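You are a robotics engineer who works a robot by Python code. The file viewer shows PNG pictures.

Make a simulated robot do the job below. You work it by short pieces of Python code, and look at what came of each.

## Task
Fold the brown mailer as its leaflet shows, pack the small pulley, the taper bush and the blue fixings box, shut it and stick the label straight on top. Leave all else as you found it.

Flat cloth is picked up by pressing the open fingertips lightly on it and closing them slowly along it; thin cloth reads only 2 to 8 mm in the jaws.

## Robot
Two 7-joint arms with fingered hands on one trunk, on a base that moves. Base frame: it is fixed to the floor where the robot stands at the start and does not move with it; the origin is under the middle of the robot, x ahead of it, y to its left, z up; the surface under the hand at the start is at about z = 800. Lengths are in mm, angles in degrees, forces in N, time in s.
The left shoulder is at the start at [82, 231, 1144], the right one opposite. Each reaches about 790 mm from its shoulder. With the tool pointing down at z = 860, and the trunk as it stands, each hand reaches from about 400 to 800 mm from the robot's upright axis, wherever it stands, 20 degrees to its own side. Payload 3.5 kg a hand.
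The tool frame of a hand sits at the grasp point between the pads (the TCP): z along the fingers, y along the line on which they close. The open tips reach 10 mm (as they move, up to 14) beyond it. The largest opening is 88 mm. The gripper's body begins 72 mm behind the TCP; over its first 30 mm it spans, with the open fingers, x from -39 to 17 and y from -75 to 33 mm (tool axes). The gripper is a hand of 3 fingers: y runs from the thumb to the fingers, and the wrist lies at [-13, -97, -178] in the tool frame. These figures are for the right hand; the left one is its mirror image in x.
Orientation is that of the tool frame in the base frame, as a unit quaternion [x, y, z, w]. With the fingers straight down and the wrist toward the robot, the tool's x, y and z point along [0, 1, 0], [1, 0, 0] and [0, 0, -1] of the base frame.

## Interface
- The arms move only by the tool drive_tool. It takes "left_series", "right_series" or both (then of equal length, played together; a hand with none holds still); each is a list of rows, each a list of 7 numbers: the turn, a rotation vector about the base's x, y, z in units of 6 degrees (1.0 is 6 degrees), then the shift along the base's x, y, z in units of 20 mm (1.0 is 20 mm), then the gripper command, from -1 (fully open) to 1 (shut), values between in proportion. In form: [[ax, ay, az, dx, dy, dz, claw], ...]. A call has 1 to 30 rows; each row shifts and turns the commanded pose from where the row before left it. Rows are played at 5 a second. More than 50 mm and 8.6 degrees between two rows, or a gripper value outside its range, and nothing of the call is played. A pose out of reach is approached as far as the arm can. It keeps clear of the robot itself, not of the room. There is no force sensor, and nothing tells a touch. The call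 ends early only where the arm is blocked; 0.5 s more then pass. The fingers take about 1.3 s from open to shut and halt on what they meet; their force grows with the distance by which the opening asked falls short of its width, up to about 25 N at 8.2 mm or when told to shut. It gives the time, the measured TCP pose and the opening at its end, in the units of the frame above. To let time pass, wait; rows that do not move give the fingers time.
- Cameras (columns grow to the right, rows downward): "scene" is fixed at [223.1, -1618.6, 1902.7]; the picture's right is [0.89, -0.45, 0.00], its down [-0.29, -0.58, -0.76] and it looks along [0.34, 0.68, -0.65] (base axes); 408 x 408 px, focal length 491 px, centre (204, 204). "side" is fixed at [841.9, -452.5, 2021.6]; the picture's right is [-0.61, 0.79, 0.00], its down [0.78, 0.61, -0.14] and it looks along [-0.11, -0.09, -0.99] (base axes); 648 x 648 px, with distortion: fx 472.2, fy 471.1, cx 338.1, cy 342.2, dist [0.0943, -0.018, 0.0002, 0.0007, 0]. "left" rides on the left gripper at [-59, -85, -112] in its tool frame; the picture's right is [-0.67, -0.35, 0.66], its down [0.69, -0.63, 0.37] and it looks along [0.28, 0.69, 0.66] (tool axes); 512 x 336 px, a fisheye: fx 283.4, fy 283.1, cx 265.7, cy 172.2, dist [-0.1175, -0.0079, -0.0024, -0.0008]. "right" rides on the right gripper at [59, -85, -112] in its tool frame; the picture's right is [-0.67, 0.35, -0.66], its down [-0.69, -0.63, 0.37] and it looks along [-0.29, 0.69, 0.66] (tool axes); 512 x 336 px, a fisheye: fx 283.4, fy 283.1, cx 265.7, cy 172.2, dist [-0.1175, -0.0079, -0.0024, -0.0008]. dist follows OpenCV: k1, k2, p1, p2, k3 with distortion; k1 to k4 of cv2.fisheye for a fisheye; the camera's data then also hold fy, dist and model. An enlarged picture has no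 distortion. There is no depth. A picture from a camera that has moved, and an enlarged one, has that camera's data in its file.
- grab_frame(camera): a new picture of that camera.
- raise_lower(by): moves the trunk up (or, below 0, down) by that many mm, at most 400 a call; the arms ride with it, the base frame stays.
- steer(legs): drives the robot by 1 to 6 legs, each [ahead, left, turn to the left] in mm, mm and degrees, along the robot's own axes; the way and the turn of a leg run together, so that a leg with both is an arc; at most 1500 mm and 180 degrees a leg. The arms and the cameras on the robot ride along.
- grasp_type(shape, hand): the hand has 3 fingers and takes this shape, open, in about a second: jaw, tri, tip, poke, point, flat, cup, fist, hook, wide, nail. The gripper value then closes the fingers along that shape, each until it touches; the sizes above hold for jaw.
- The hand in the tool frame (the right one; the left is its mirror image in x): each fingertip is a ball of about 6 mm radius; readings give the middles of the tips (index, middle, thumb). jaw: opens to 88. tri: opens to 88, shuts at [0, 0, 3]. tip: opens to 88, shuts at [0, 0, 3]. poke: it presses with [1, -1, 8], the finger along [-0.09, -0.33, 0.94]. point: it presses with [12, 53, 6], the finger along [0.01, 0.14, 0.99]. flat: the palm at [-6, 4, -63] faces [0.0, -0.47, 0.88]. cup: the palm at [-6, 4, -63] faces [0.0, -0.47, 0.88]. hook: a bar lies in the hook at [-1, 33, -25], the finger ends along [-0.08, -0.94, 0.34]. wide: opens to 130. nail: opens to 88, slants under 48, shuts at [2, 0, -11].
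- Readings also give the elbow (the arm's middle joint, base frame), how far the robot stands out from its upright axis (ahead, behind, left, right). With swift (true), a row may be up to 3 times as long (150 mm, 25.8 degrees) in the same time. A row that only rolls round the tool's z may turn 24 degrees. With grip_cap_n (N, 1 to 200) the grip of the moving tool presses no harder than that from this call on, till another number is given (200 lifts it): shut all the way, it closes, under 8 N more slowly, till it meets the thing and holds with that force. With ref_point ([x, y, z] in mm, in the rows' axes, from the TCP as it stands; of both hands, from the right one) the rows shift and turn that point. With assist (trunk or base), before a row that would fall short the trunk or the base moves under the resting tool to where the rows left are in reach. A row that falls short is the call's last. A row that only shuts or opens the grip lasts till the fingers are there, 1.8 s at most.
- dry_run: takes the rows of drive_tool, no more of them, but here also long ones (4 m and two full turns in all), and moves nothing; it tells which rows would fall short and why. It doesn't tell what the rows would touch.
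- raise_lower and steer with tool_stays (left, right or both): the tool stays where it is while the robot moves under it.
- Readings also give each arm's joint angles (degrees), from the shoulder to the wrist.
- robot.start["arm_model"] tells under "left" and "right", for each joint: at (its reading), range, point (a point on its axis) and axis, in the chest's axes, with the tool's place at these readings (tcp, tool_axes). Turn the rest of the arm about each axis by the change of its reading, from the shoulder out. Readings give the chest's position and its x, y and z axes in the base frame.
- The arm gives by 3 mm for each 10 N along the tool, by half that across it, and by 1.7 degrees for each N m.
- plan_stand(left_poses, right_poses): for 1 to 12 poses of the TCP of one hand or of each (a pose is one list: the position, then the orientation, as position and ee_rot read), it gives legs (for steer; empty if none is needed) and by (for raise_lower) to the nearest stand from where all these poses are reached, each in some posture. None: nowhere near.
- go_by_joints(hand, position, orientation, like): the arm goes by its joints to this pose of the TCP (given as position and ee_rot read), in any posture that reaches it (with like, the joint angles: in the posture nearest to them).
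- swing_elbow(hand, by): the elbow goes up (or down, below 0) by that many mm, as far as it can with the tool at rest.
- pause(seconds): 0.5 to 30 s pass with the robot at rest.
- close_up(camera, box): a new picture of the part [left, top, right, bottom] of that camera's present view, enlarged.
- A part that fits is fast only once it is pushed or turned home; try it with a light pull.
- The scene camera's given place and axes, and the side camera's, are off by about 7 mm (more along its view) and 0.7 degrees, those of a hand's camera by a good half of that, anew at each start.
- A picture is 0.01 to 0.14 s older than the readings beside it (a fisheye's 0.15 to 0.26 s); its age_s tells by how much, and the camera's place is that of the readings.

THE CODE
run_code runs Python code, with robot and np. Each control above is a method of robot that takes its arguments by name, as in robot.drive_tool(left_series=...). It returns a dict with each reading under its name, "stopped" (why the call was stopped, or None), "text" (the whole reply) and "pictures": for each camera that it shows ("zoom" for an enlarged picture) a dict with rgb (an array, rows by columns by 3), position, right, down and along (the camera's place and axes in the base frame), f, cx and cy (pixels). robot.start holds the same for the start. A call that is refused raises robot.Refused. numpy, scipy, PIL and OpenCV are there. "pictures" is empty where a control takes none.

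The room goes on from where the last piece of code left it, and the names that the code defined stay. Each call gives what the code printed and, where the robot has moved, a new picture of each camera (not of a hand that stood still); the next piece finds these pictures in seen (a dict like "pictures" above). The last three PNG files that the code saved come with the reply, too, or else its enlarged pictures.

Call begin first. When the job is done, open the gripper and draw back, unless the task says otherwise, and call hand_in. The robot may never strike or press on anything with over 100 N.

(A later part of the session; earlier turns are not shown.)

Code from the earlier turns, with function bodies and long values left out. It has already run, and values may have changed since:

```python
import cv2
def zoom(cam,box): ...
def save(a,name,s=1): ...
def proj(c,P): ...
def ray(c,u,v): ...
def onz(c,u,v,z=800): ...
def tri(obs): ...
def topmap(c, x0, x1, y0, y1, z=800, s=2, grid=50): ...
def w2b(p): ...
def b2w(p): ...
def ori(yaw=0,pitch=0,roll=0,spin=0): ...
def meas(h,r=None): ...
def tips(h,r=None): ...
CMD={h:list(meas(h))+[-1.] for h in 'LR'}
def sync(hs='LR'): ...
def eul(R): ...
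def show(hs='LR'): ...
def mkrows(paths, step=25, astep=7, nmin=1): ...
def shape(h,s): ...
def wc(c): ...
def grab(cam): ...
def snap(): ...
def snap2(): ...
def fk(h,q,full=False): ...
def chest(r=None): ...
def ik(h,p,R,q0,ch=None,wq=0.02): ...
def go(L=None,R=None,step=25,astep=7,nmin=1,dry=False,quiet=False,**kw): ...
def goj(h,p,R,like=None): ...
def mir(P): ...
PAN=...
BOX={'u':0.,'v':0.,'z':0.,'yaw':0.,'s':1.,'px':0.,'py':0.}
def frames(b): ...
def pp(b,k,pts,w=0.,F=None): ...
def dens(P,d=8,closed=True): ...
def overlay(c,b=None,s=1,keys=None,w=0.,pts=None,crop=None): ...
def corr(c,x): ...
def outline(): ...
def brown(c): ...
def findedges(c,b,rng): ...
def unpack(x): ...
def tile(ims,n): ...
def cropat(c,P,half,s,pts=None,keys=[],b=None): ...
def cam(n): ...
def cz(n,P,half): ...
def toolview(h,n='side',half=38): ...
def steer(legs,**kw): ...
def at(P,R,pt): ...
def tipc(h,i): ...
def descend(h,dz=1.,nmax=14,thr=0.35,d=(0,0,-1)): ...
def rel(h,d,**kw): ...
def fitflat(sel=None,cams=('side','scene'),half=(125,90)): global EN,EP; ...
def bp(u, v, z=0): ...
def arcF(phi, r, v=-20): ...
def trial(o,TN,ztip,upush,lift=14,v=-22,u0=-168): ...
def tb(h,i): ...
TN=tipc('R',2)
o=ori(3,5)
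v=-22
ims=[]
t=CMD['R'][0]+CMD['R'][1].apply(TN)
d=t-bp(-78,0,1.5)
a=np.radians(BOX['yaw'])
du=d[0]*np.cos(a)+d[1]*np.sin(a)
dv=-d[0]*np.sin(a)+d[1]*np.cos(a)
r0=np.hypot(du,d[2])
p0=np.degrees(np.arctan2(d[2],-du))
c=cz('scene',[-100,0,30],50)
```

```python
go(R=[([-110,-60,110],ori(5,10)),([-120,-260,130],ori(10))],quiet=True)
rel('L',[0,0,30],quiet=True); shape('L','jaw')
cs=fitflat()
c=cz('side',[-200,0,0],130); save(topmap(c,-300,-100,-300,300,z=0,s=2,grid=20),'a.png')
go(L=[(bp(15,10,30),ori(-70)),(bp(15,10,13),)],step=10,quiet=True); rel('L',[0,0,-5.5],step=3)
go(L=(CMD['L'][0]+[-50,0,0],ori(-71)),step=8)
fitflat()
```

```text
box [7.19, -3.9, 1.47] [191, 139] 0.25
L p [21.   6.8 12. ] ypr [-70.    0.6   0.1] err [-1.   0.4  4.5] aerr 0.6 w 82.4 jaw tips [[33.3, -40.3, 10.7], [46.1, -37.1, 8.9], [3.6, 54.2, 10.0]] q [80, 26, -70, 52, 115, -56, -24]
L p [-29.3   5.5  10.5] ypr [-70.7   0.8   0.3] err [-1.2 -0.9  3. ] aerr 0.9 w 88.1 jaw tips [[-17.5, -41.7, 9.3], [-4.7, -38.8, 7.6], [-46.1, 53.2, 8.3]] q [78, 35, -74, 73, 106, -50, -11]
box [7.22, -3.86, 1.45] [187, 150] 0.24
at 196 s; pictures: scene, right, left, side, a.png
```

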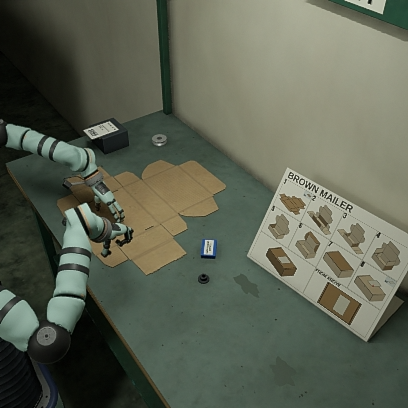

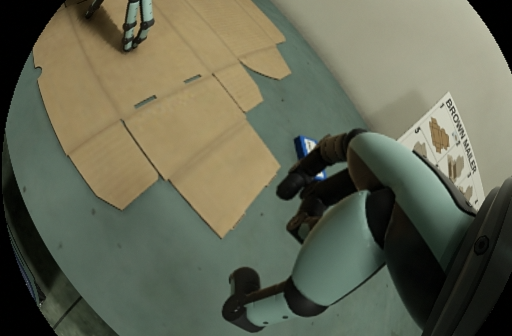

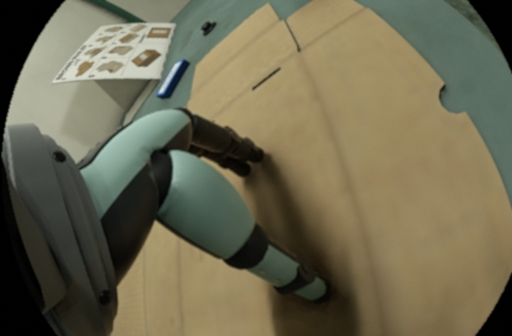

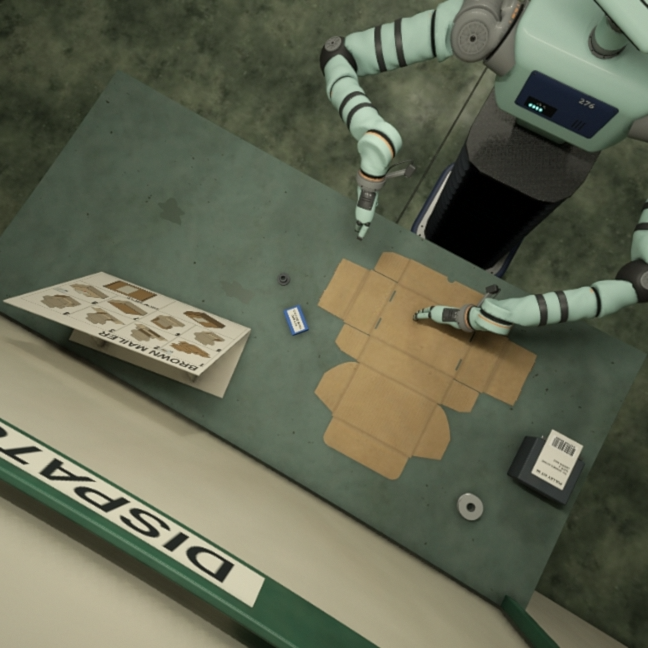

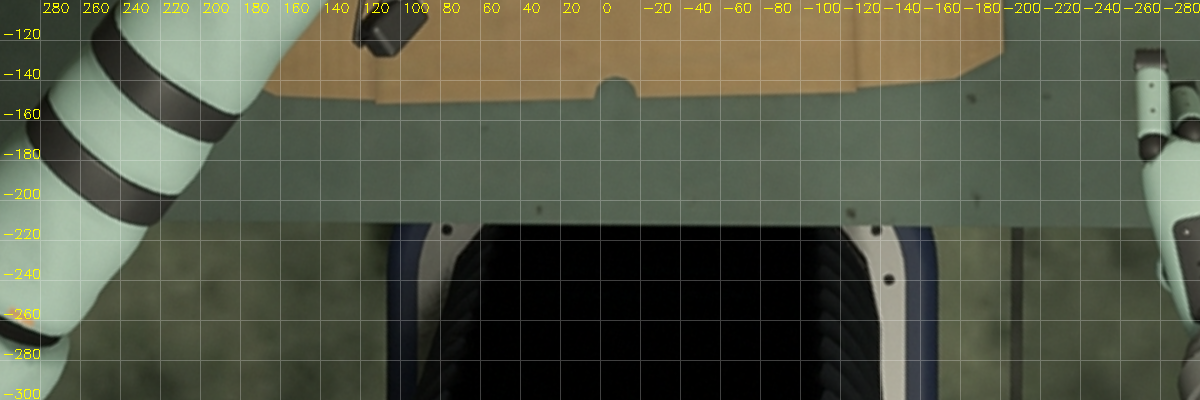

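```python
rel('L',[0,0,70],quiet=True)
shape('R','jaw'); shape('L','jaw')
MT={'L':np.array([8.4,50.3,3.6]),'R':np.array([-9.2,50.1,2.6])}
o=ori(0,-10)
go(L=[at(bp(92,250,80),o,MT['L']),at(bp(92,250,14),o,MT['L'])],R=[at(bp(92,-250,80),o,MT['R']),at(bp(92,-250,14),o,MT['R'])],step=20)
descend('L',thr=0.15); descend('R',thr=0.15)
```

```text
L p [ 43.7 241.7  25.3] ypr [ -0.1 -10.2  -0.1] err [-0.2  1.7 -1. ] aerr 0.2 w 88.1 jaw tips [[91.1, 237.1, 15.0], [92.2, 250.2, 12.9], [-6.2, 241.6, 32.7]] q [87, 54, -91, 72, 91, -57, 62]
R p [  56.  -243.2   23.9] ypr [ -0.1 -10.   -0.1] err [-0.7 -1.  -1.4] aerr 0.2 w 86.1 jaw tips [[104.3, -238.6, 13.6], [104.7, -252.4, 13.2], [6.8, -242.7, 31.7]] q [62, 38, -34, 66, 69, -88, 52]
descend (tipz,err,ang,dfing) [(13.9, 1.0, 0.0, 0.0), (11.1, -0.8, 0.0, 0.0), (10.6, -0.3, 0.0, 0.0), (10.3, 0.4, 0.0, 0.0), (9.4, 0.5, 0.0, 0.0), (7.5, -0.4, 0.0, 0.0), (6.5, -0.9, 0.0, 1.0), (7.2, 0.0, 0.11, 1.1), (7.0, 0.7, 0.35, 1.1)]
L p [ 44.1 240.6  18. ] ypr [ 0.2 -9.9 -0.1] err [0.1 0.6 0.7] aerr 0.2 w 88.1 jaw tips [[91.6, 236.3, 7.9], [92.3, 249.7, 7.0], [-5.9, 240.3, 25.2]] q [87, 53, -91, 72, 90, -56, 62]
descend (tipz,err,ang,dfing) [(12.5, -0.9, 0.19, 0.0)]
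R p [  55.4 -243.6   23.4] ypr [  0.  -10.2  -0.1] err [-1.3 -1.4 -0.9] aerr 0.2 w 86.1 jaw tips [[103.7, -238.9, 13.0], [104.1, -252.7, 12.5], [6.2, -243.2, 31.3]] q [62, 38, -34, 66, 69, -87, 52]
at 208 s; pictures: scene, right, left, side
```

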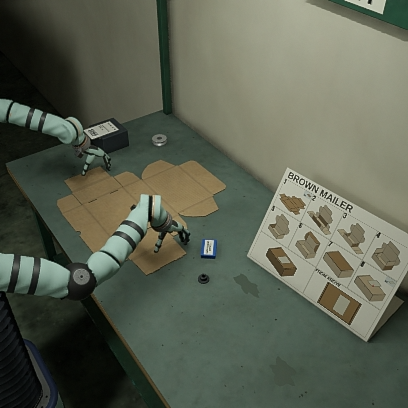

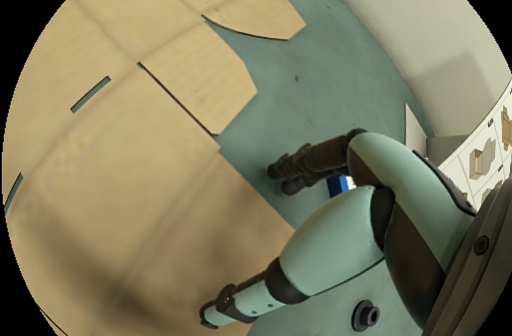

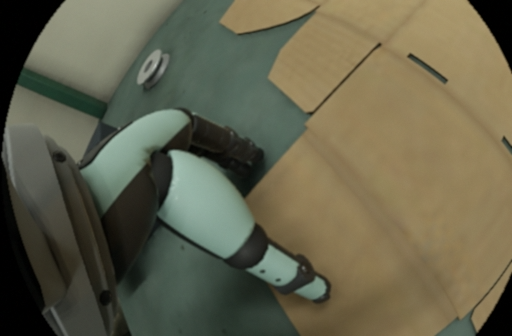

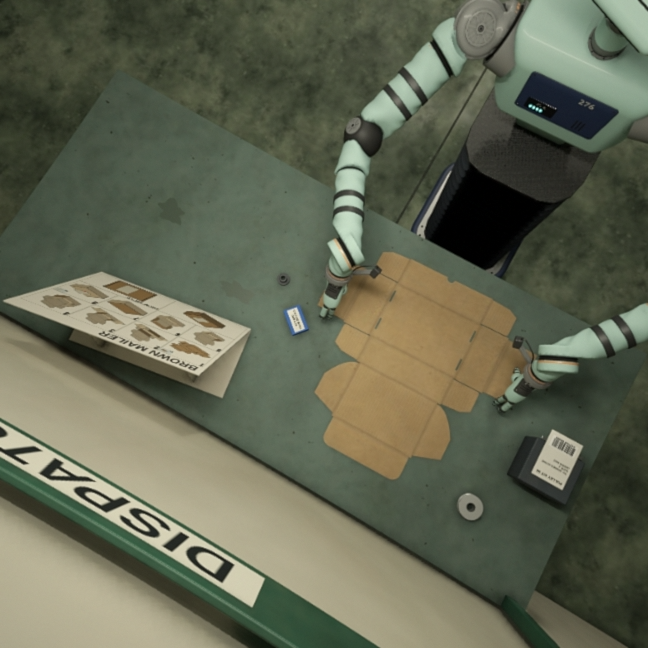

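```python
go(L=at([92,250,6.3],o,MT['L']),R=at([104,-252,6.6],o,MT['R']),step=3,quiet=True)
go(L=at([80,250,6.3],o,MT['L']),R=at([80,-252,6.6],o,MT['R']),step=5,quiet=True)
go(L=at([20,250,6.3],o,MT['L']),R=at([20,-252,6.6],o,MT['R']),step=8)
BOX.update(u=-60,yaw=0); cs=fitflat()
save(overlay(cs[0],s=1.3,w=1.5),'a.png')
```

```text
L p [-29.9 242.6  18.3] ypr [ 0.1 -9.9 -0.1] err [-0.9  1.  -0.3] aerr 0.1 w 88.2 jaw tips [[19.2, 237.7, 7.5], [18.6, 251.4, 6.9], [-79.9, 242.4, 25.5]] q [86, 64, -94, 95, 80, -57, 79]
R p [ -28.  -244.1   18.8] ypr [ 0.  -9.5 -0.2] err [ 0.9 -1.3  0.9] aerr 0.5 w 86.6 jaw tips [[19.5, -239.1, 9.1], [21.2, -253.6, 7.2], [-77.3, -243.7, 26.2]] q [48, 47, -33, 93, 71, -95, 67]
box [-59.66, -2.26, 0.17] [132, 99] 0.24
at 212 s; pictures: scene, right, left, side, a.png
```

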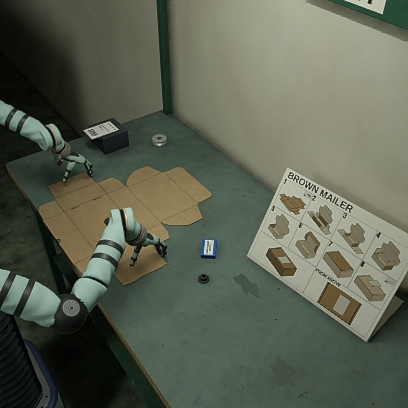

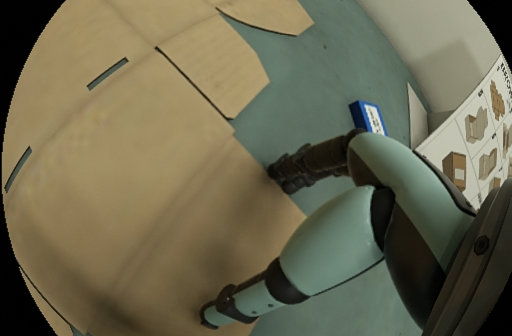

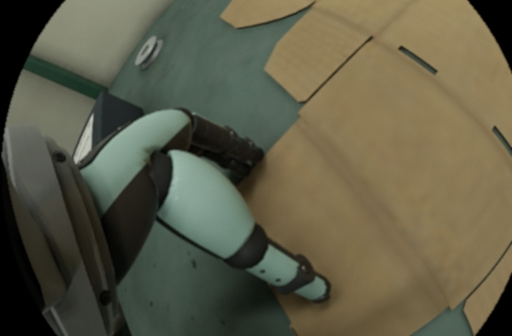

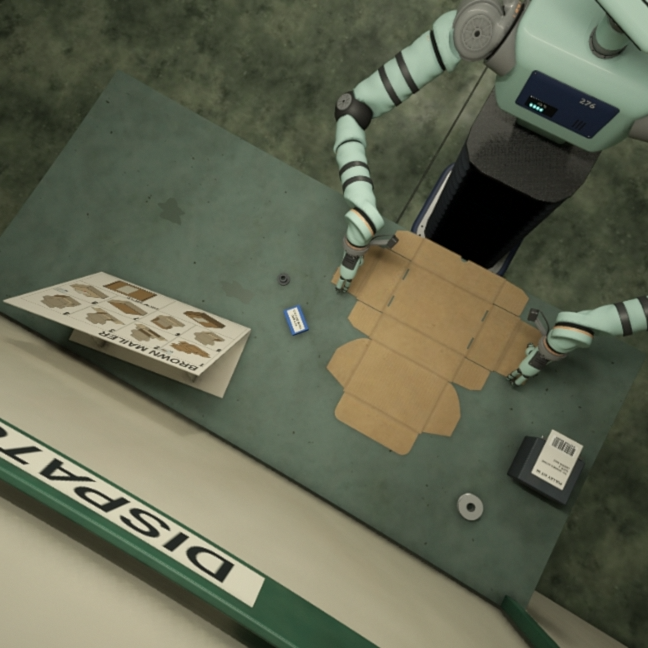

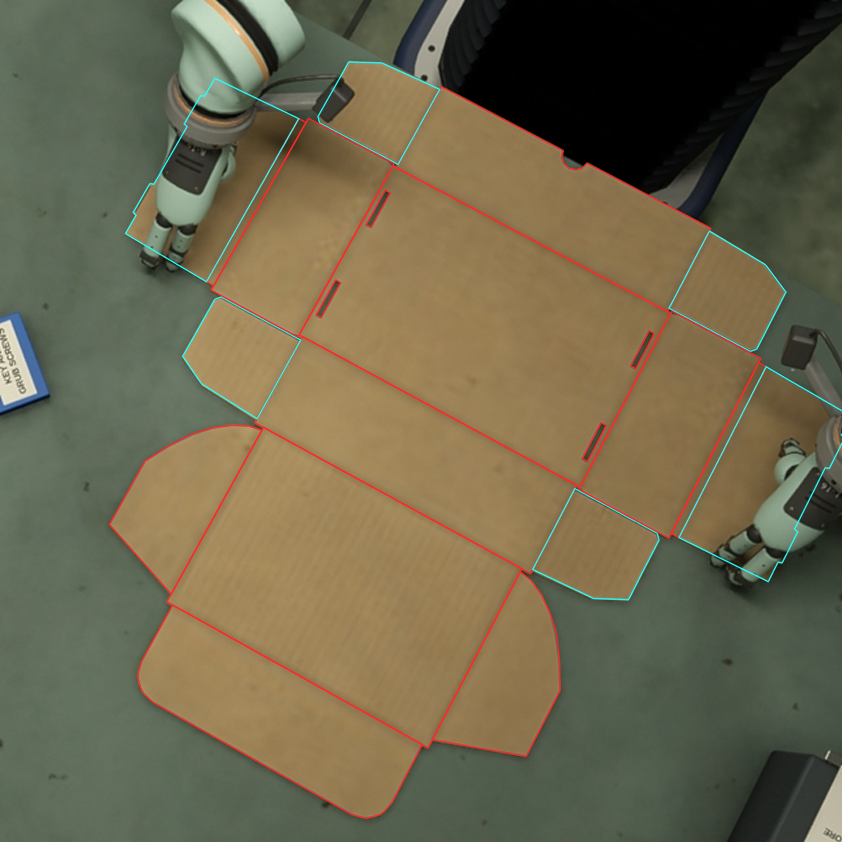

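```python
rel('R',[0,0,0.7],quiet=True)
steer([[-125,0,0]]); show()
BOX.update(u=-185); cs=fitflat(sel=lambda p:p[0]>0)
save(overlay(cs[1],s=2,w=1.5),'a.png')
```

```text
robot at [-728.2    2.6] 0.09999999999999964 None []
L p [-154.   242.1   21.1] ypr [ 0.1 -9.6  0.1] err [0. 0. 0.] aerr 0.0 w 88.2 jaw tips [[-104.9, 237.2, 10.6], [-105.0, 252.3, 10.1], [-204.1, 241.9, 28.0]] q [86, 64, -94, 95, 79, -58, 80]
R p [-153.4 -244.8   17.7] ypr [-0.1 -9.8  0. ] err [0. 0. 0.] aerr 0.0 w 86.4 jaw tips [[-105.9, -239.9, 7.7], [-104.0, -253.9, 6.3], [-202.7, -244.4, 25.3]] q [48, 47, -33, 93, 71, -95, 67]
box [-165.88, 3.17, -4.93] [111, 87] 0.24
at 215 s; pictures: scene, right, left, side, a.png
```

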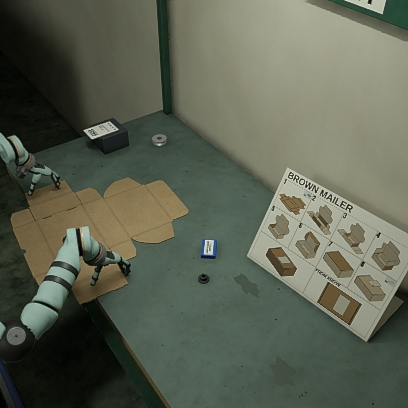

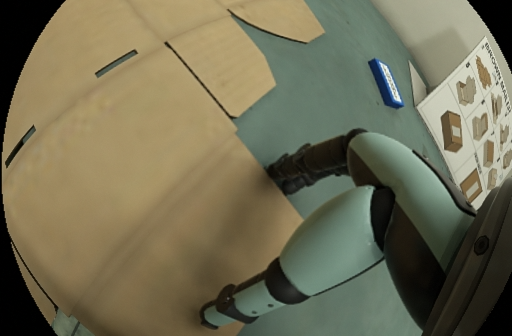

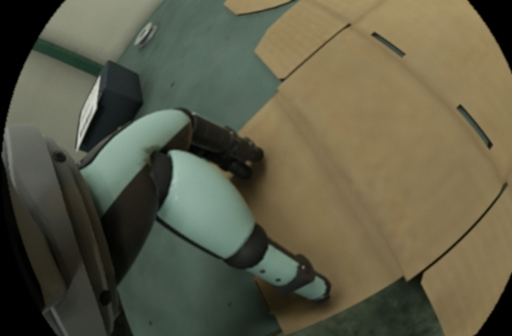

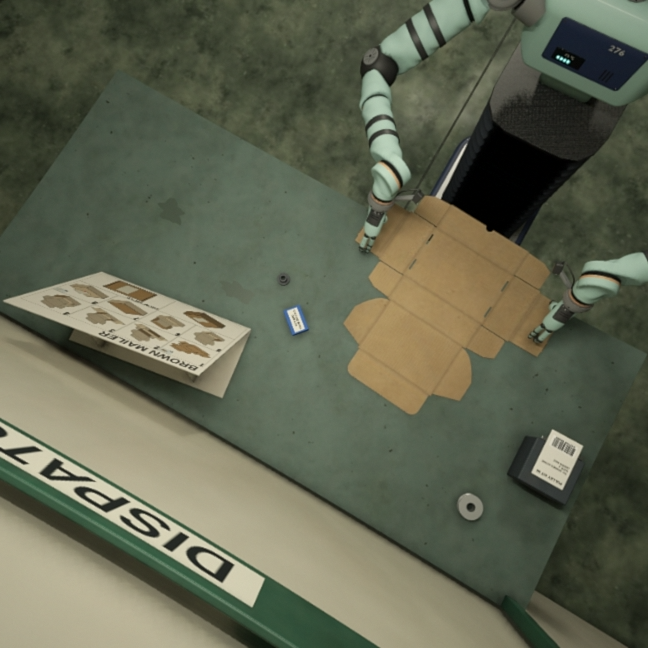

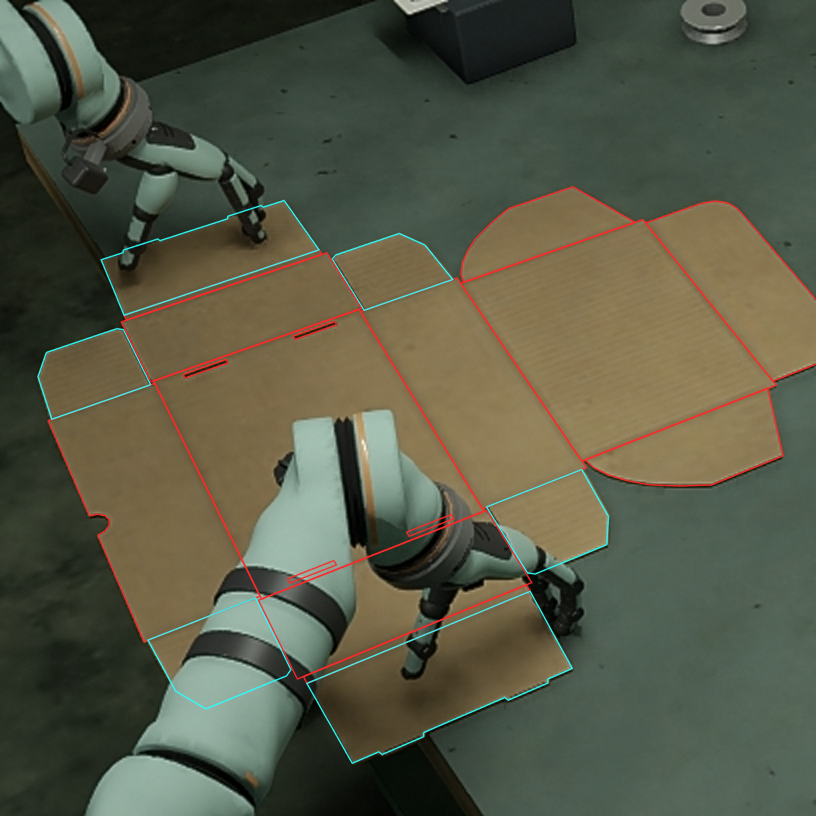

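```python
go(L=[at([-105,252,25],o,MT['L']),at([-52,250,25],o,MT['L']),at([-52,250,5.3],o,MT['L'])],step=12)
go(L=at([-104,250,5.3],o,MT['L']),step=6)
BOX.update(u=-184,yaw=0); cs=fitflat(sel=lambda p:p[0]>0)
go(L=([-170,260,120],ori(-20)),R=([-170,-260,120],ori(20)))
cs=fitflat()
save(overlay(cs[1],s=2,w=1.5),'a.png')
```

```text
L p [-100.9  242.3   17.7] ypr [-0.1 -9.8  0. ] err [0.  0.7 0.1] aerr 0.2 w 88.2 jaw tips [[-51.8, 237.3, 6.9], [-52.7, 251.7, 6.5], [-150.9, 242.3, 24.9]] q [86, 56, -91, 78, 87, -56, 67]
L p [-151.8  241.3   17.6] ypr [ 0.1 -9.7  0. ] err [ 1.1 -0.3  0. ] aerr 0.3 w 88.0 jaw tips [[-102.7, 236.4, 7.0], [-103.6, 250.7, 5.8], [-201.9, 241.1, 24.6]] q [86, 63, -94, 94, 79, -57, 79]
box [-184.22, -3.14, -0.3] [104, 92] 0.24
L p [-169.7  259.1  120.5] ypr [-19.9  -0.    0. ] err [ 0.3 -0.9  0.5] aerr 0.1 w 88.0 jaw tips [[-124.2, 237.3, 118.3], [-120.0, 251.0, 117.0], [-217.2, 276.2, 119.0]] q [90, 80, -87, 108, 85, -48, 51]
R p [-170.3 -260.3  120.8] ypr [20.1 -0.1 -0.3] err [-0.3 -0.3  0.8] aerr 0.3 w 85.9 jaw tips [[-126.5, -238.9, 119.0], [-120.1, -252.3, 116.7], [-217.2, -277.0, 120.0]] q [47, 59, -23, 106, 84, -89, 47]
box [-184.71, -3.38, -0.14] [164, 132] 0.24
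at 221 s; pictures: scene, right, left, side, a.png
```

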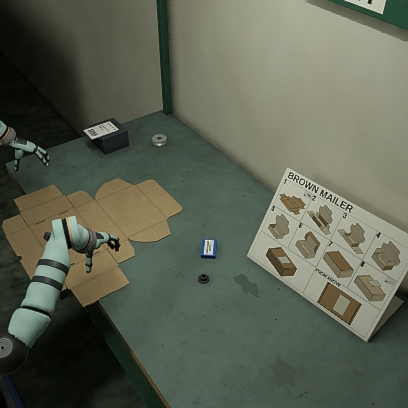

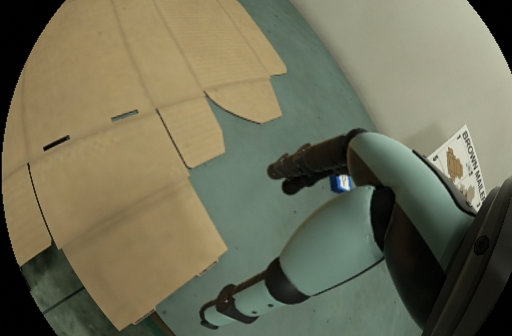

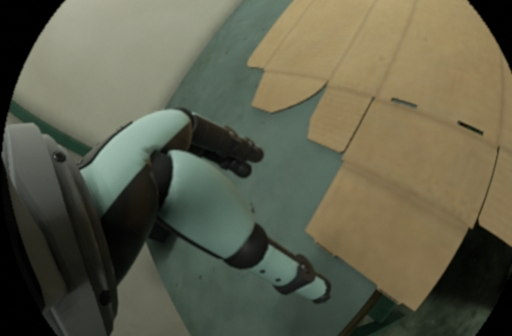

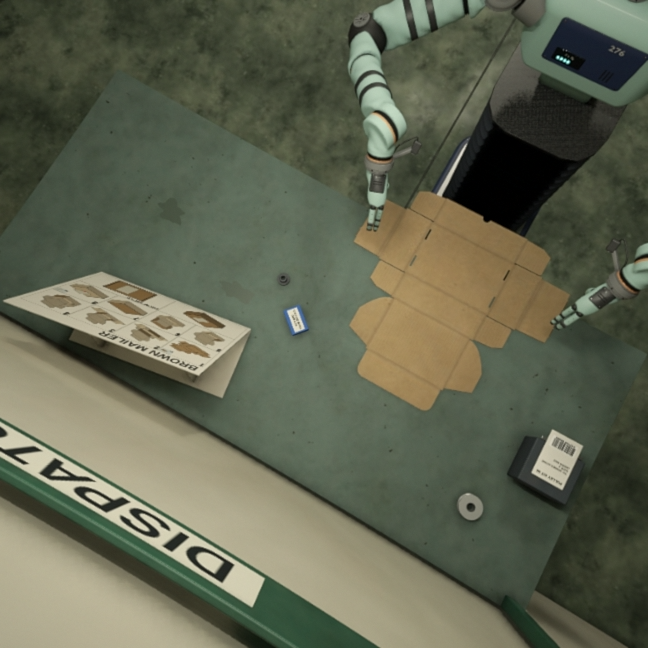

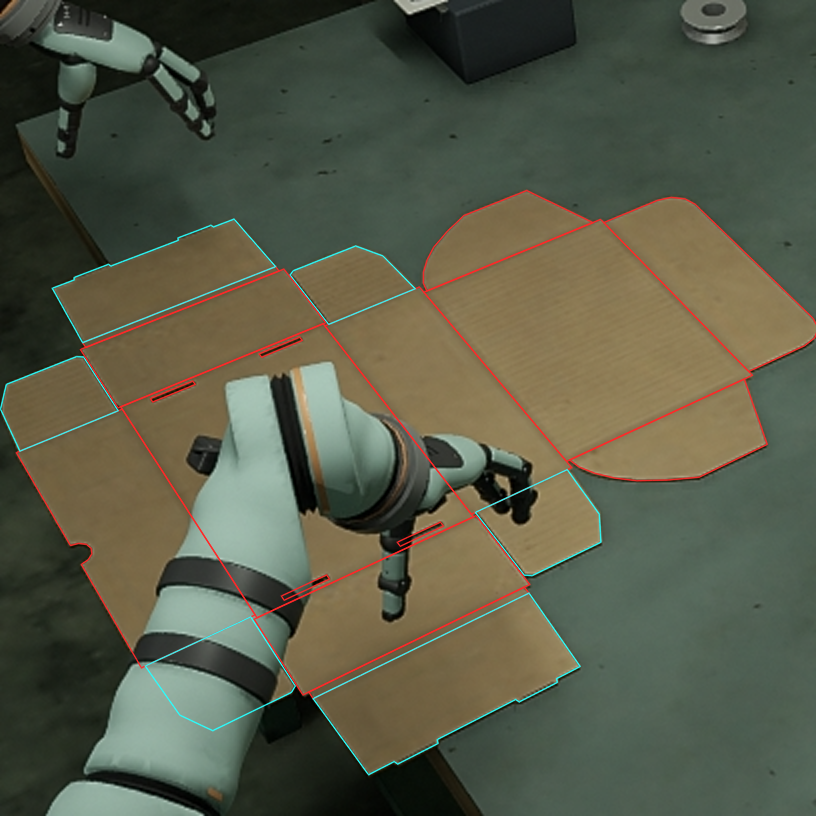

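```python
shape('R','point'); PT={'R':np.array([10.8,53.4,0.1]),'L':np.array([-10.8,53.4,0.1])}; print(tipc('R',0))
go(L=[(bp(35,50,60),ori(-70)),(bp(35,50,14),)],step=20,quiet=True); rel('L',[0,0,-6.5],step=3)
path=[at([-330,-150,120],ori(45,35),PT['R']),at([-370,-70,50],ori(45,65),PT['R']),at([-370,-60,-16],ori(45,68),PT['R']),at([-318,-50,-16],ori(45,68),PT['R'])]
go(R=path,dry=True)
```

```text
[10.5 52.1  0.9]
L p [-149.6   46.3   11.8] ypr [-69.9   0.7  -0.1] err [ 0.  -0.3  4.3] aerr 0.7 w 87.6 jaw tips [[-137.0, -2.6, 10.2], [-124.6, 2.3, 9.9], [-167.0, 93.7, 9.7]] q [80, 41, -79, 75, 113, -47, -17]
20 ['every row is in reach']
at 227 s; pictures: scene, right, left, side
```

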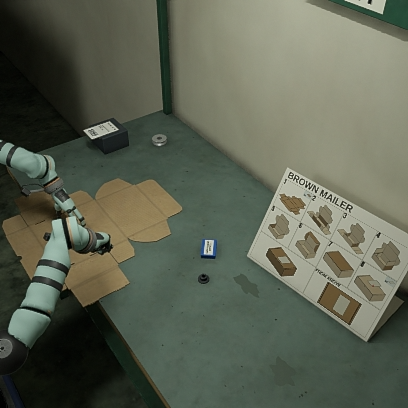

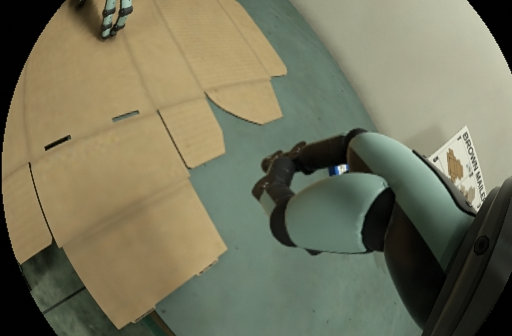

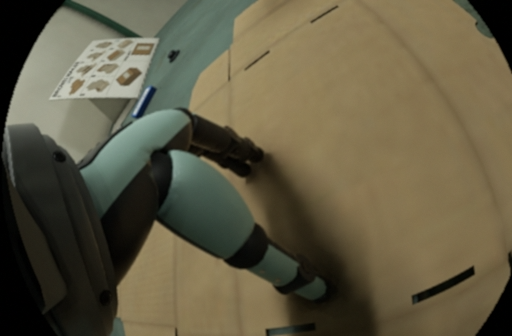

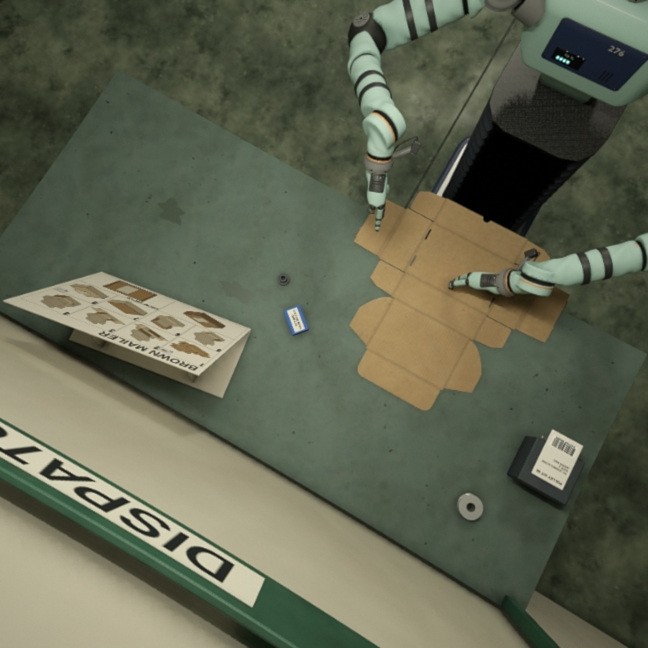

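```python
go(R=path,step=25)
def wallpt(phi,r,v,side=-1,off=7.5):
    # fingertip centre against the outer face of front (side=-1) or back (+1) wall at angle phi
    a=np.radians(phi); return bp(side*(78+r*np.cos(a)+off*np.sin(a)),v,1.5+r*np.sin(a)-off*np.cos(a))
go(R=[at(wallpt(ph,57,-47),ori(45,68-max(0,ph-20)*0.33),PT['R']) for ph in range(0,101,10)],step=10)
c1=cz('scene',bp(-60,0,30),60)
go(R=[at(wallpt(ph,57,-47),ori(45,68-max(0,ph-20)*0.33),PT['R']) for ph in (80,60,40,30)],step=12)
robot.pause(seconds=1)
c2=cz('scene',bp(-60,0,30),60)
def grad(c):
    a=c['rgb'].astype(np.float32); a=np.log(a+20); a=cv2.GaussianBlur(a,(0,0),1.0)
    return cv2.Sobel(a,cv2.CV_32F,1,0),cv2.Sobel(a,cv2.CV_32F,0,1)
def escore(cs,gs,b,keys):
    F=frames(b); tot=0;n=0
    for k in keys:
        P=dens(PAN[k][3],4); P3=pp(b,k,P,0,F)
        for c,(gx,gy) in zip(cs,gs):
            uv=proj(c,P3); t=np.roll(uv,-1,0)-uv; t/=np.linalg.norm(t,axis=1)[:,None]+1e-9
            u=np.round(uv).astype(int); ok=(u[:,0]>0)&(u[:,1]>0)&(u[:,0]<gx.shape[1])&(u[:,1]<gx.shape[0]); u=u[ok]; t=t[ok]
            g=np.linalg.norm(gx[u[:,1],u[:,0]]*t[:,1:]-gy[u[:,1],u[:,0]]*t[:,:1],axis=1); tot+=np.minimum(g,0.8).sum(); n+=len(P)
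    return tot/n
def scan(cs,key,lo,hi,keys=None,st=1.,setit=True):
    gs=[grad(c) for c in cs]; A=np.arange(lo,hi+.01,st); S=[escore(cs,gs,dict(BOX,**{key:a}),keys or [key]) for a in A]
    a=float(A[int(np.argmax(S))]); 
    if setit: BOX[key]=a
    return a
print(scan([c1],'F',40,140,['F','eFL','eFR'])); i1=overlay(c1,s=2,keys=['F','eFL','eFR','base'])
print(scan([c2],'F',0,140,['F','eFL','eFR'])); i2=overlay(c2,s=2,keys=['F','eFL','eFR','base'])
save(tile([i1,i2],2),'a.png')
```

```text
R p [-324.8  -72.3  -65.6] ypr [45.1 68.   0. ] err [-0.2 -0.5 -0.1] aerr 0.2 w 0.2 point tips [[-318.6, -50.4, -21.5], [-351.8, -110.9, -52.7], [-343.8, -70.2, -33.2]] q [17, 40, -60, 91, 29, 53, -27]
R p [-282.9  -87.    22.5] ypr [45.6 41.7 -0.6] err [-1.9 -0.9 -1.1] aerr 0.5 w 0.2 point tips [[-263.9, -51.1, 54.1], [-302.7, -117.9, 54.8], [-291.1, -73.6, 56.7]] q [5, 26, -18, 120, 63, -36, -21]
R p [-324.4  -75.4  -23.9] ypr [45.  64.6 -0.1] err [ 0.1 -1.5  0.8] aerr 0.2 w 80.8 point tips [[-316.5, -50.6, 23.3], [-351.1, -113.2, -8.2], [-342.1, -71.8, 9.2]] q [20, 48, -64, 104, 47, 46, -38]
76.0
65.0
at 241 s; pictures: scene, right, side, a.png
```

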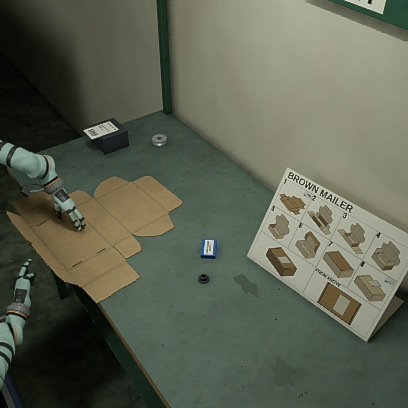

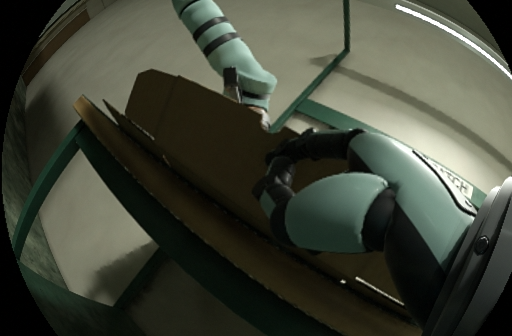

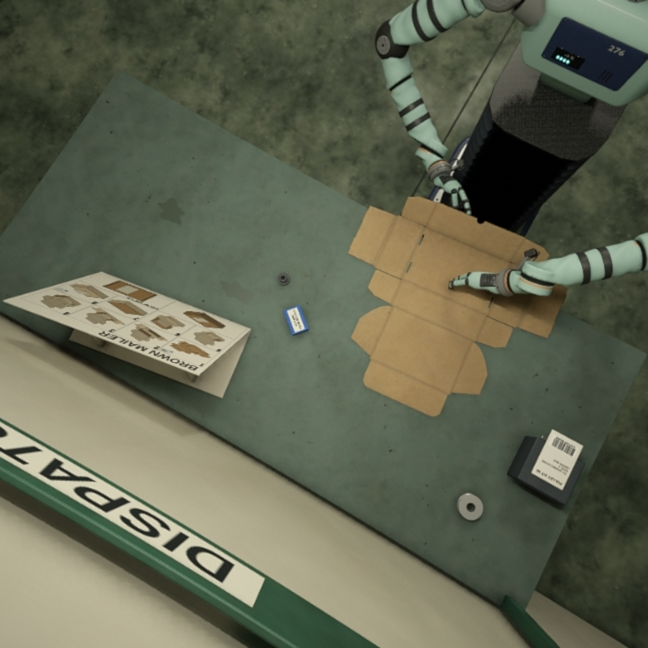

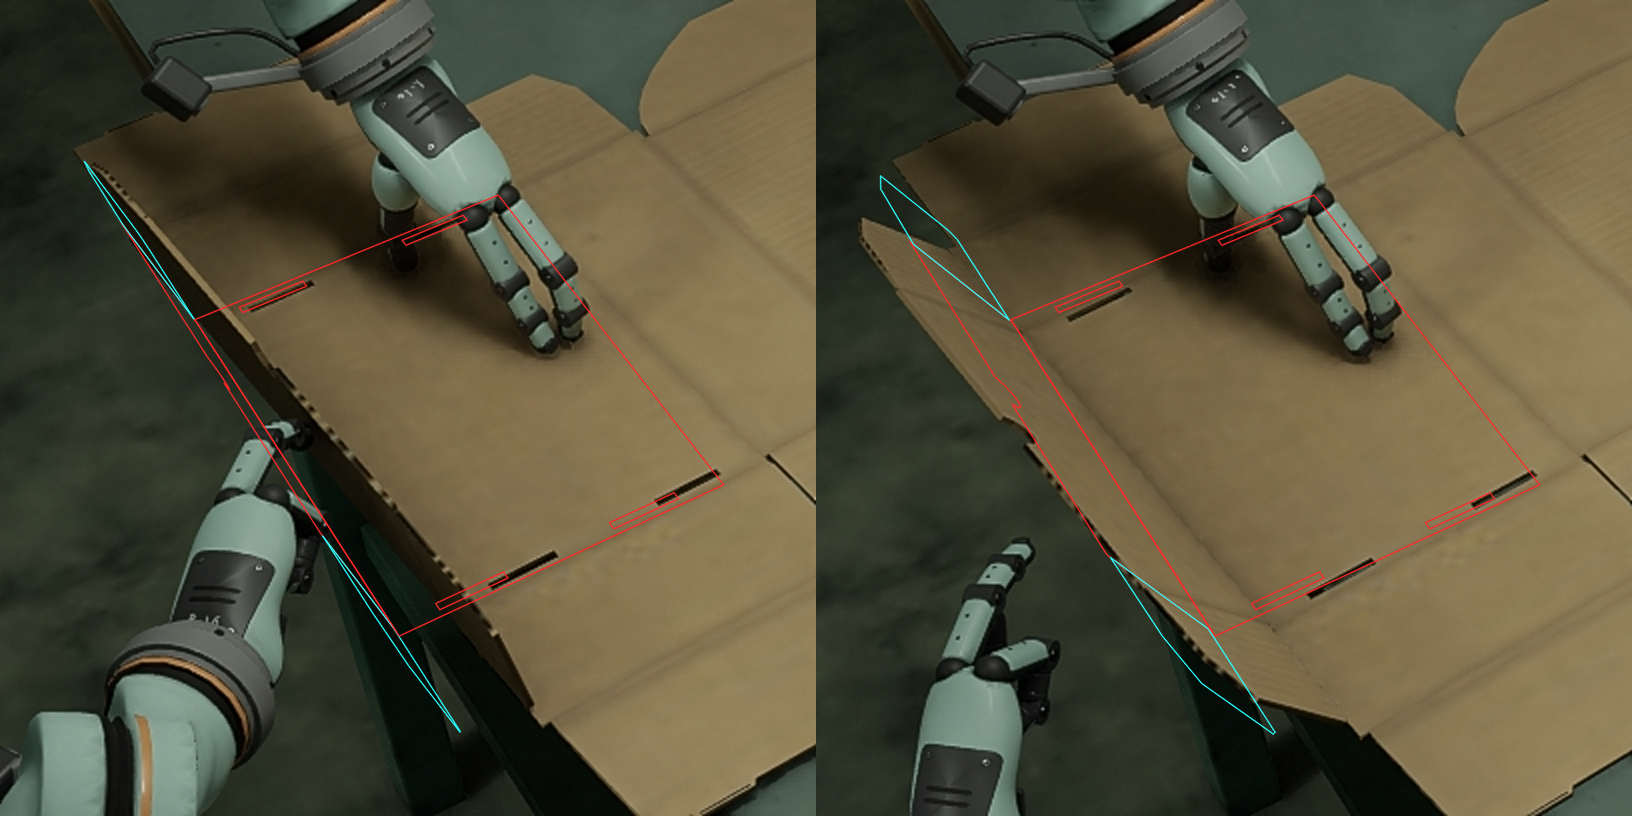

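```python
BOX.update(u=-175,yaw=5); fitflat(sel=lambda p:p[0]>-70); cs=fitflat(sel=lambda p:p[0]>-70)
def views2(hs=(70,55),P=None):
    P=bp(0,0,40) if P is None else P
    return [cz('side',P,hs[0]*1.3),cz('scene',P,hs[1]*1.3)]
cs=views2()
print(scan(cs,'F',10,120,['F','eFL','eFR']))
save(tile([overlay(cs[0],s=1.3),overlay(cs[1],s=2.06)],2),'a.png'); show()
```

```text
box [-173.45, -8.33, 4.86] [128, 108] 0.24
box [-173.52, -8.35, 4.86] [128, 109] 0.24
50.0
L p [-149.4   44.7   12.6] ypr [-69.9   0.7   0.1] err [ 0.2 -1.8  5.1] aerr 0.7 w 88.0 jaw tips [[-136.8, -4.1, 11.0], [-124.6, 1.9, 10.4], [-166.3, 92.3, 10.7]] q [80, 41, -79, 75, 113, -47, -17]
R p [-324.4  -75.4  -23.9] ypr [45.  64.6 -0.1] err [ 0.1 -1.5  0.8] aerr 0.2 w 80.8 point tips [[-316.5, -50.6, 23.3], [-351.1, -113.2, -8.2], [-342.1, -71.8, 9.2]] q [20, 48, -64, 104, 47, 46, -38]
at 241 s; pictures: a.png
```

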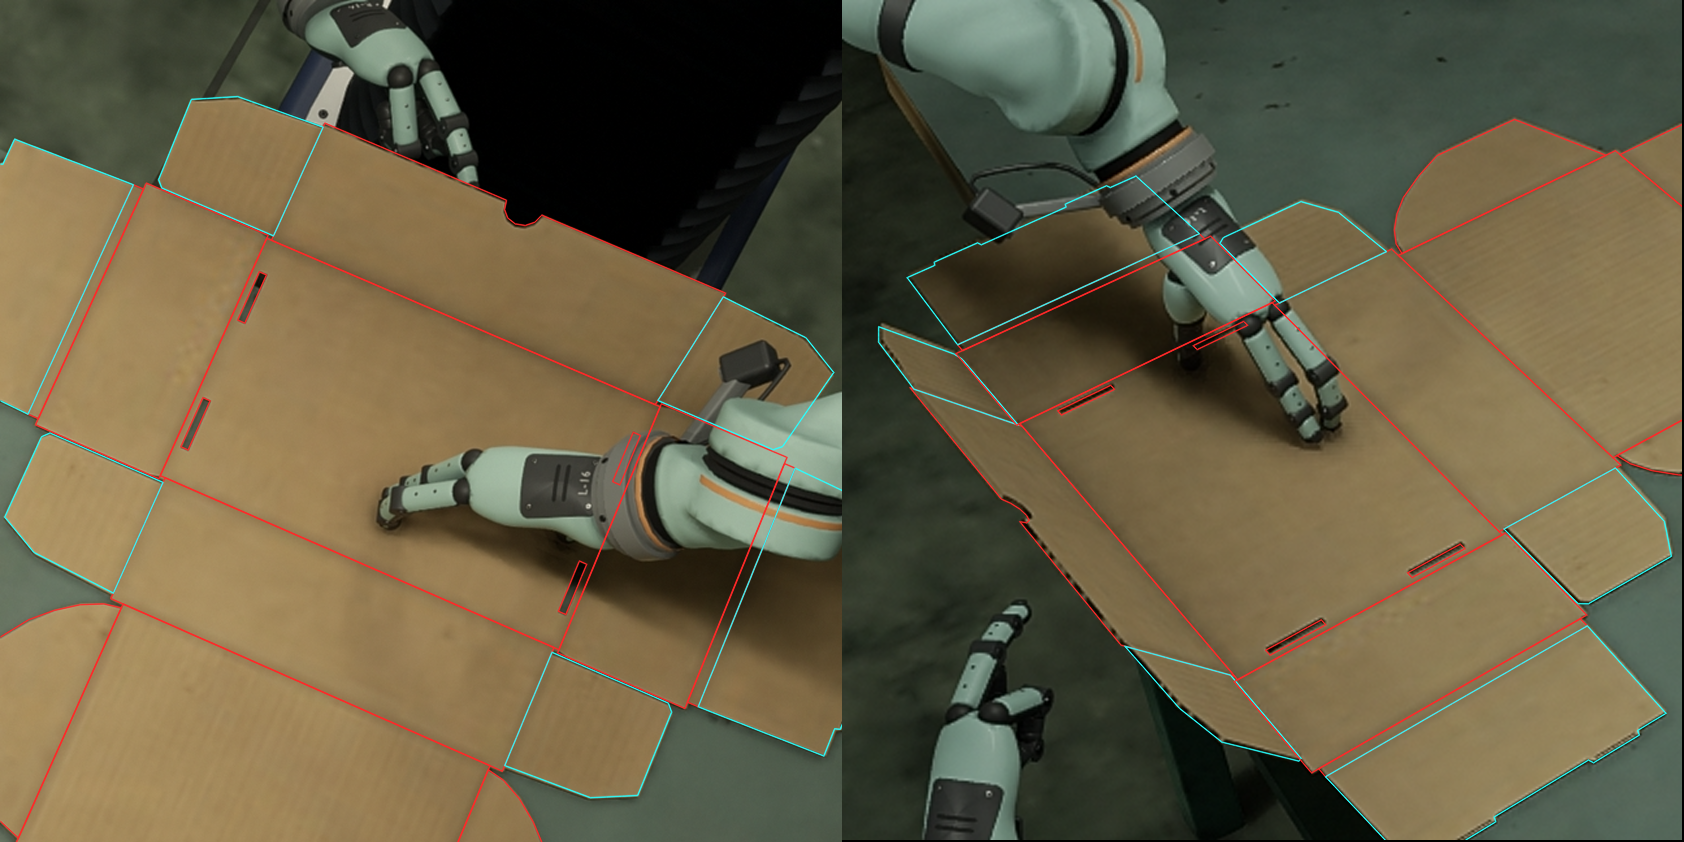

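```python
rel('R',[-25,-10,0],quiet=True)
shape('R','jaw'); go(R=(None,None,1),quiet=True)
rel('L',[0,0,20],quiet=True)
go(L=[(bp(45,-10,28),ori(-75)),(bp(45,-10,14),)],step=20,quiet=True); rel('L',[0,0,-7],step=3)
JT=np.array([0,0,3.])
o=ori(20,55)
go(R=[at(wallpt(45,64,-22,off=25),o,JT)],quiet=True)
go(R=[at(wallpt(ph,64,-22),ori(20,55-max(0,ph-80)*0.4),JT) for ph in range(55,126,10)],step=10)
cs=views2(); print('pushed',scan(cs,'F',80,150,['F','eFL','eFR'])); i1=overlay(cs[1],s=2,keys=['F','eFL','eFR','base'])
go(R=[at(wallpt(ph,64,-22),ori(20,55-max(0,ph-80)*0.4),JT) for ph in (110,95,80,65)],step=12,quiet=True)
robot.pause(seconds=1)
fitflat(sel=lambda p:p[0]>-70); cs=views2(); print('rest',scan(cs,'F',50,130,['F','eFL','eFR']))
save(tile([i1,overlay(cs[1],s=2,keys=['F','eFL','eFR','base'])],2),'a.png')
```

```text
L p [-125.9  -15.2   11.1] ypr [-75.1   0.8   0.1] err [ 1.9 -0.7  4.1] aerr 0.8 w 87.1 jaw tips [[-117.8, -65.1, 9.6], [-104.2, -61.1, 8.6], [-138.4, 33.5, 9.6]] q [82, 26, -75, 56, 119, -54, -27]
R p [-220.7  -34.8   60.7] ypr [20.2 37.3 -0.2] err [-0.1  0.1  0.1] aerr 0.3 w 0.0 jaw tips [[-219.8, -28.0, 60.6], [-222.8, -45.5, 57.4], [-216.3, -34.0, 64.9]] q [31, 29, -44, 120, 145, 66, -145]
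pushed 125.0
box [-172.1, -8.56, 4.7] [131, 100] 0.23
rest 80.0
at 266 s; pictures: scene, right, left, side, a.png
```

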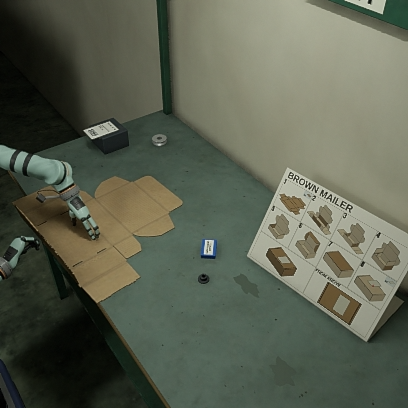

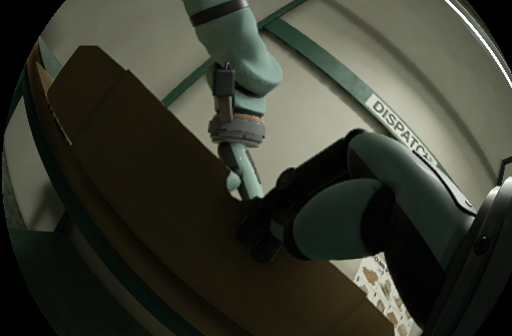

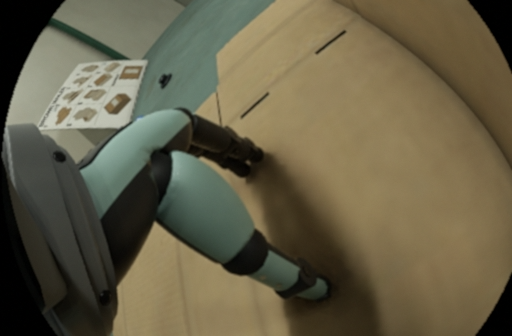

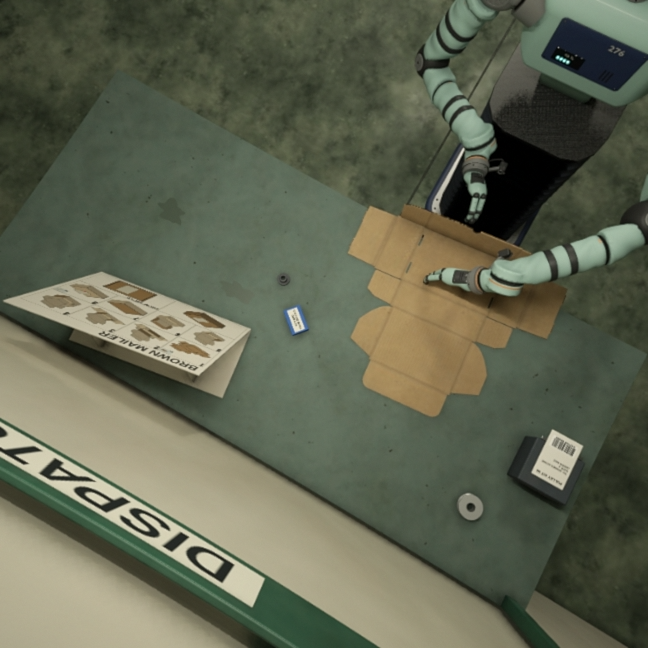

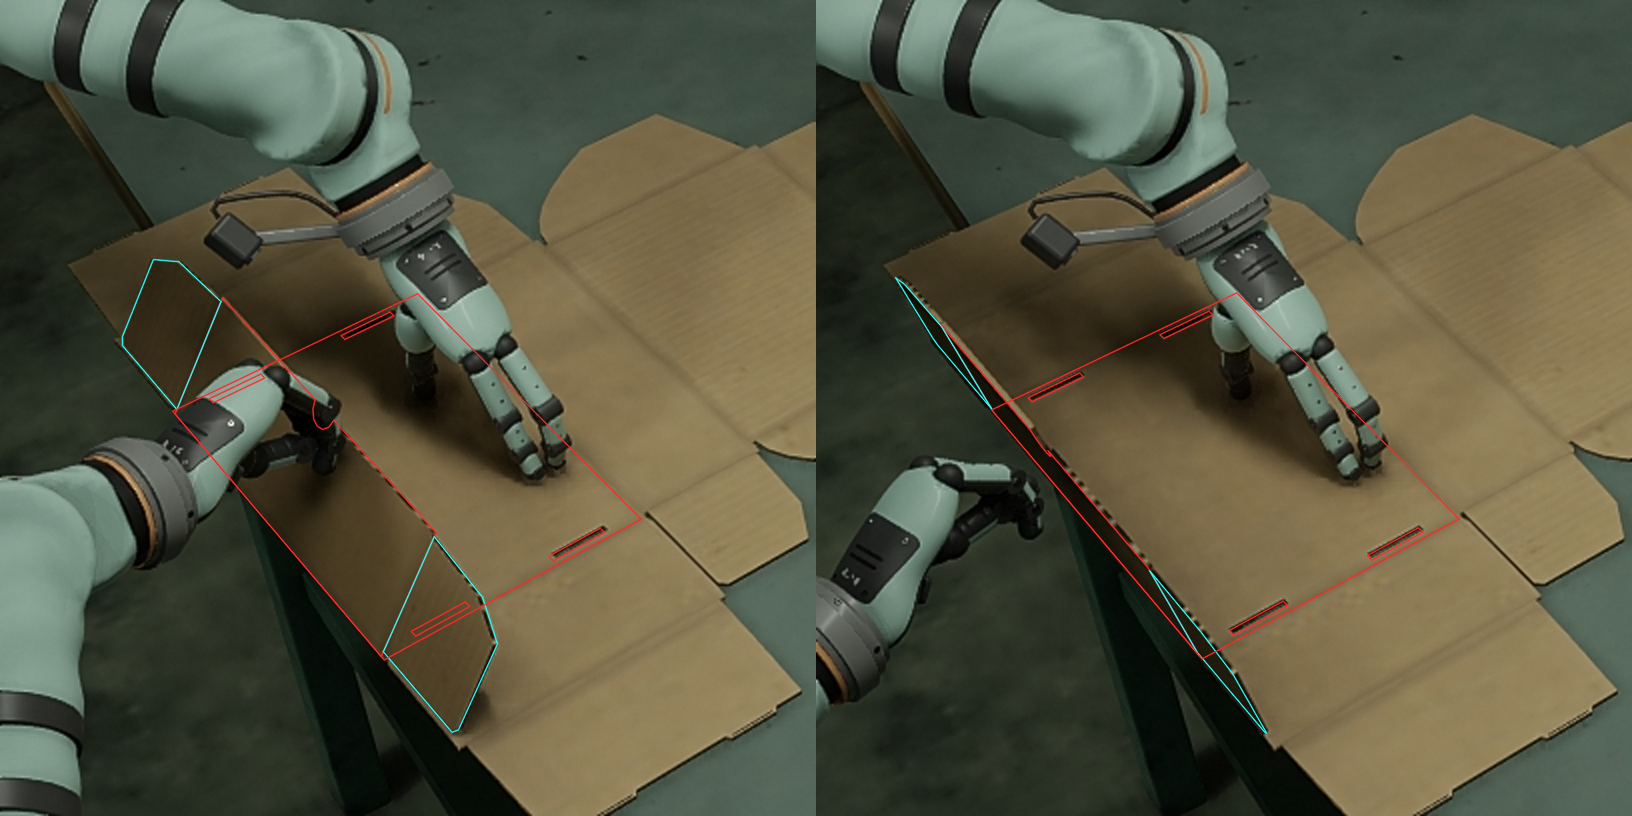

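```python
go(R=[at(wallpt(ph,64,-22),ori(20,55-max(0,ph-80)*0.3),JT) for ph in (80,95,110,120,130,138)],step=10)
cs=views2(); print('pushed',scan(cs,'F',80,160,['F','eFL','eFR']))
go(R=[at(wallpt(ph,64,-22),ori(20,55-max(0,ph-80)*0.3),JT) for ph in (125,110,95,80,70)],step=12,quiet=True)
robot.pause(seconds=1)
fitflat(sel=lambda p:p[0]>-70); cs=views2(); print('rest',scan(cs,'F',50,130,['F','eFL','eFR']))
robot.pause(seconds=10); cs=views2(); print('rest+10s',scan(cs,'F',50,130,['F','eFL','eFR']))
save(overlay(cs[0],s=1.3,keys=['F','eFL','eFR','base']),'a.png')
```

```text
R p [-207.3  -34.7   53. ] ypr [20.3 37.4  0. ] err [ 0.  -0.7  0.7] aerr 0.3 w 0.0 jaw tips [[-210.6, -31.2, 51.0], [-209.9, -44.7, 49.8], [-199.7, -33.0, 64.2]] q [32, 29, -44, 117, 147, 62, -144]
pushed 135.0
box [-172.17, -8.59, 4.69] [131, 102] 0.24
rest 96.0
rest+10s 94.0
at 285 s; pictures: scene, right, side, a.png
```

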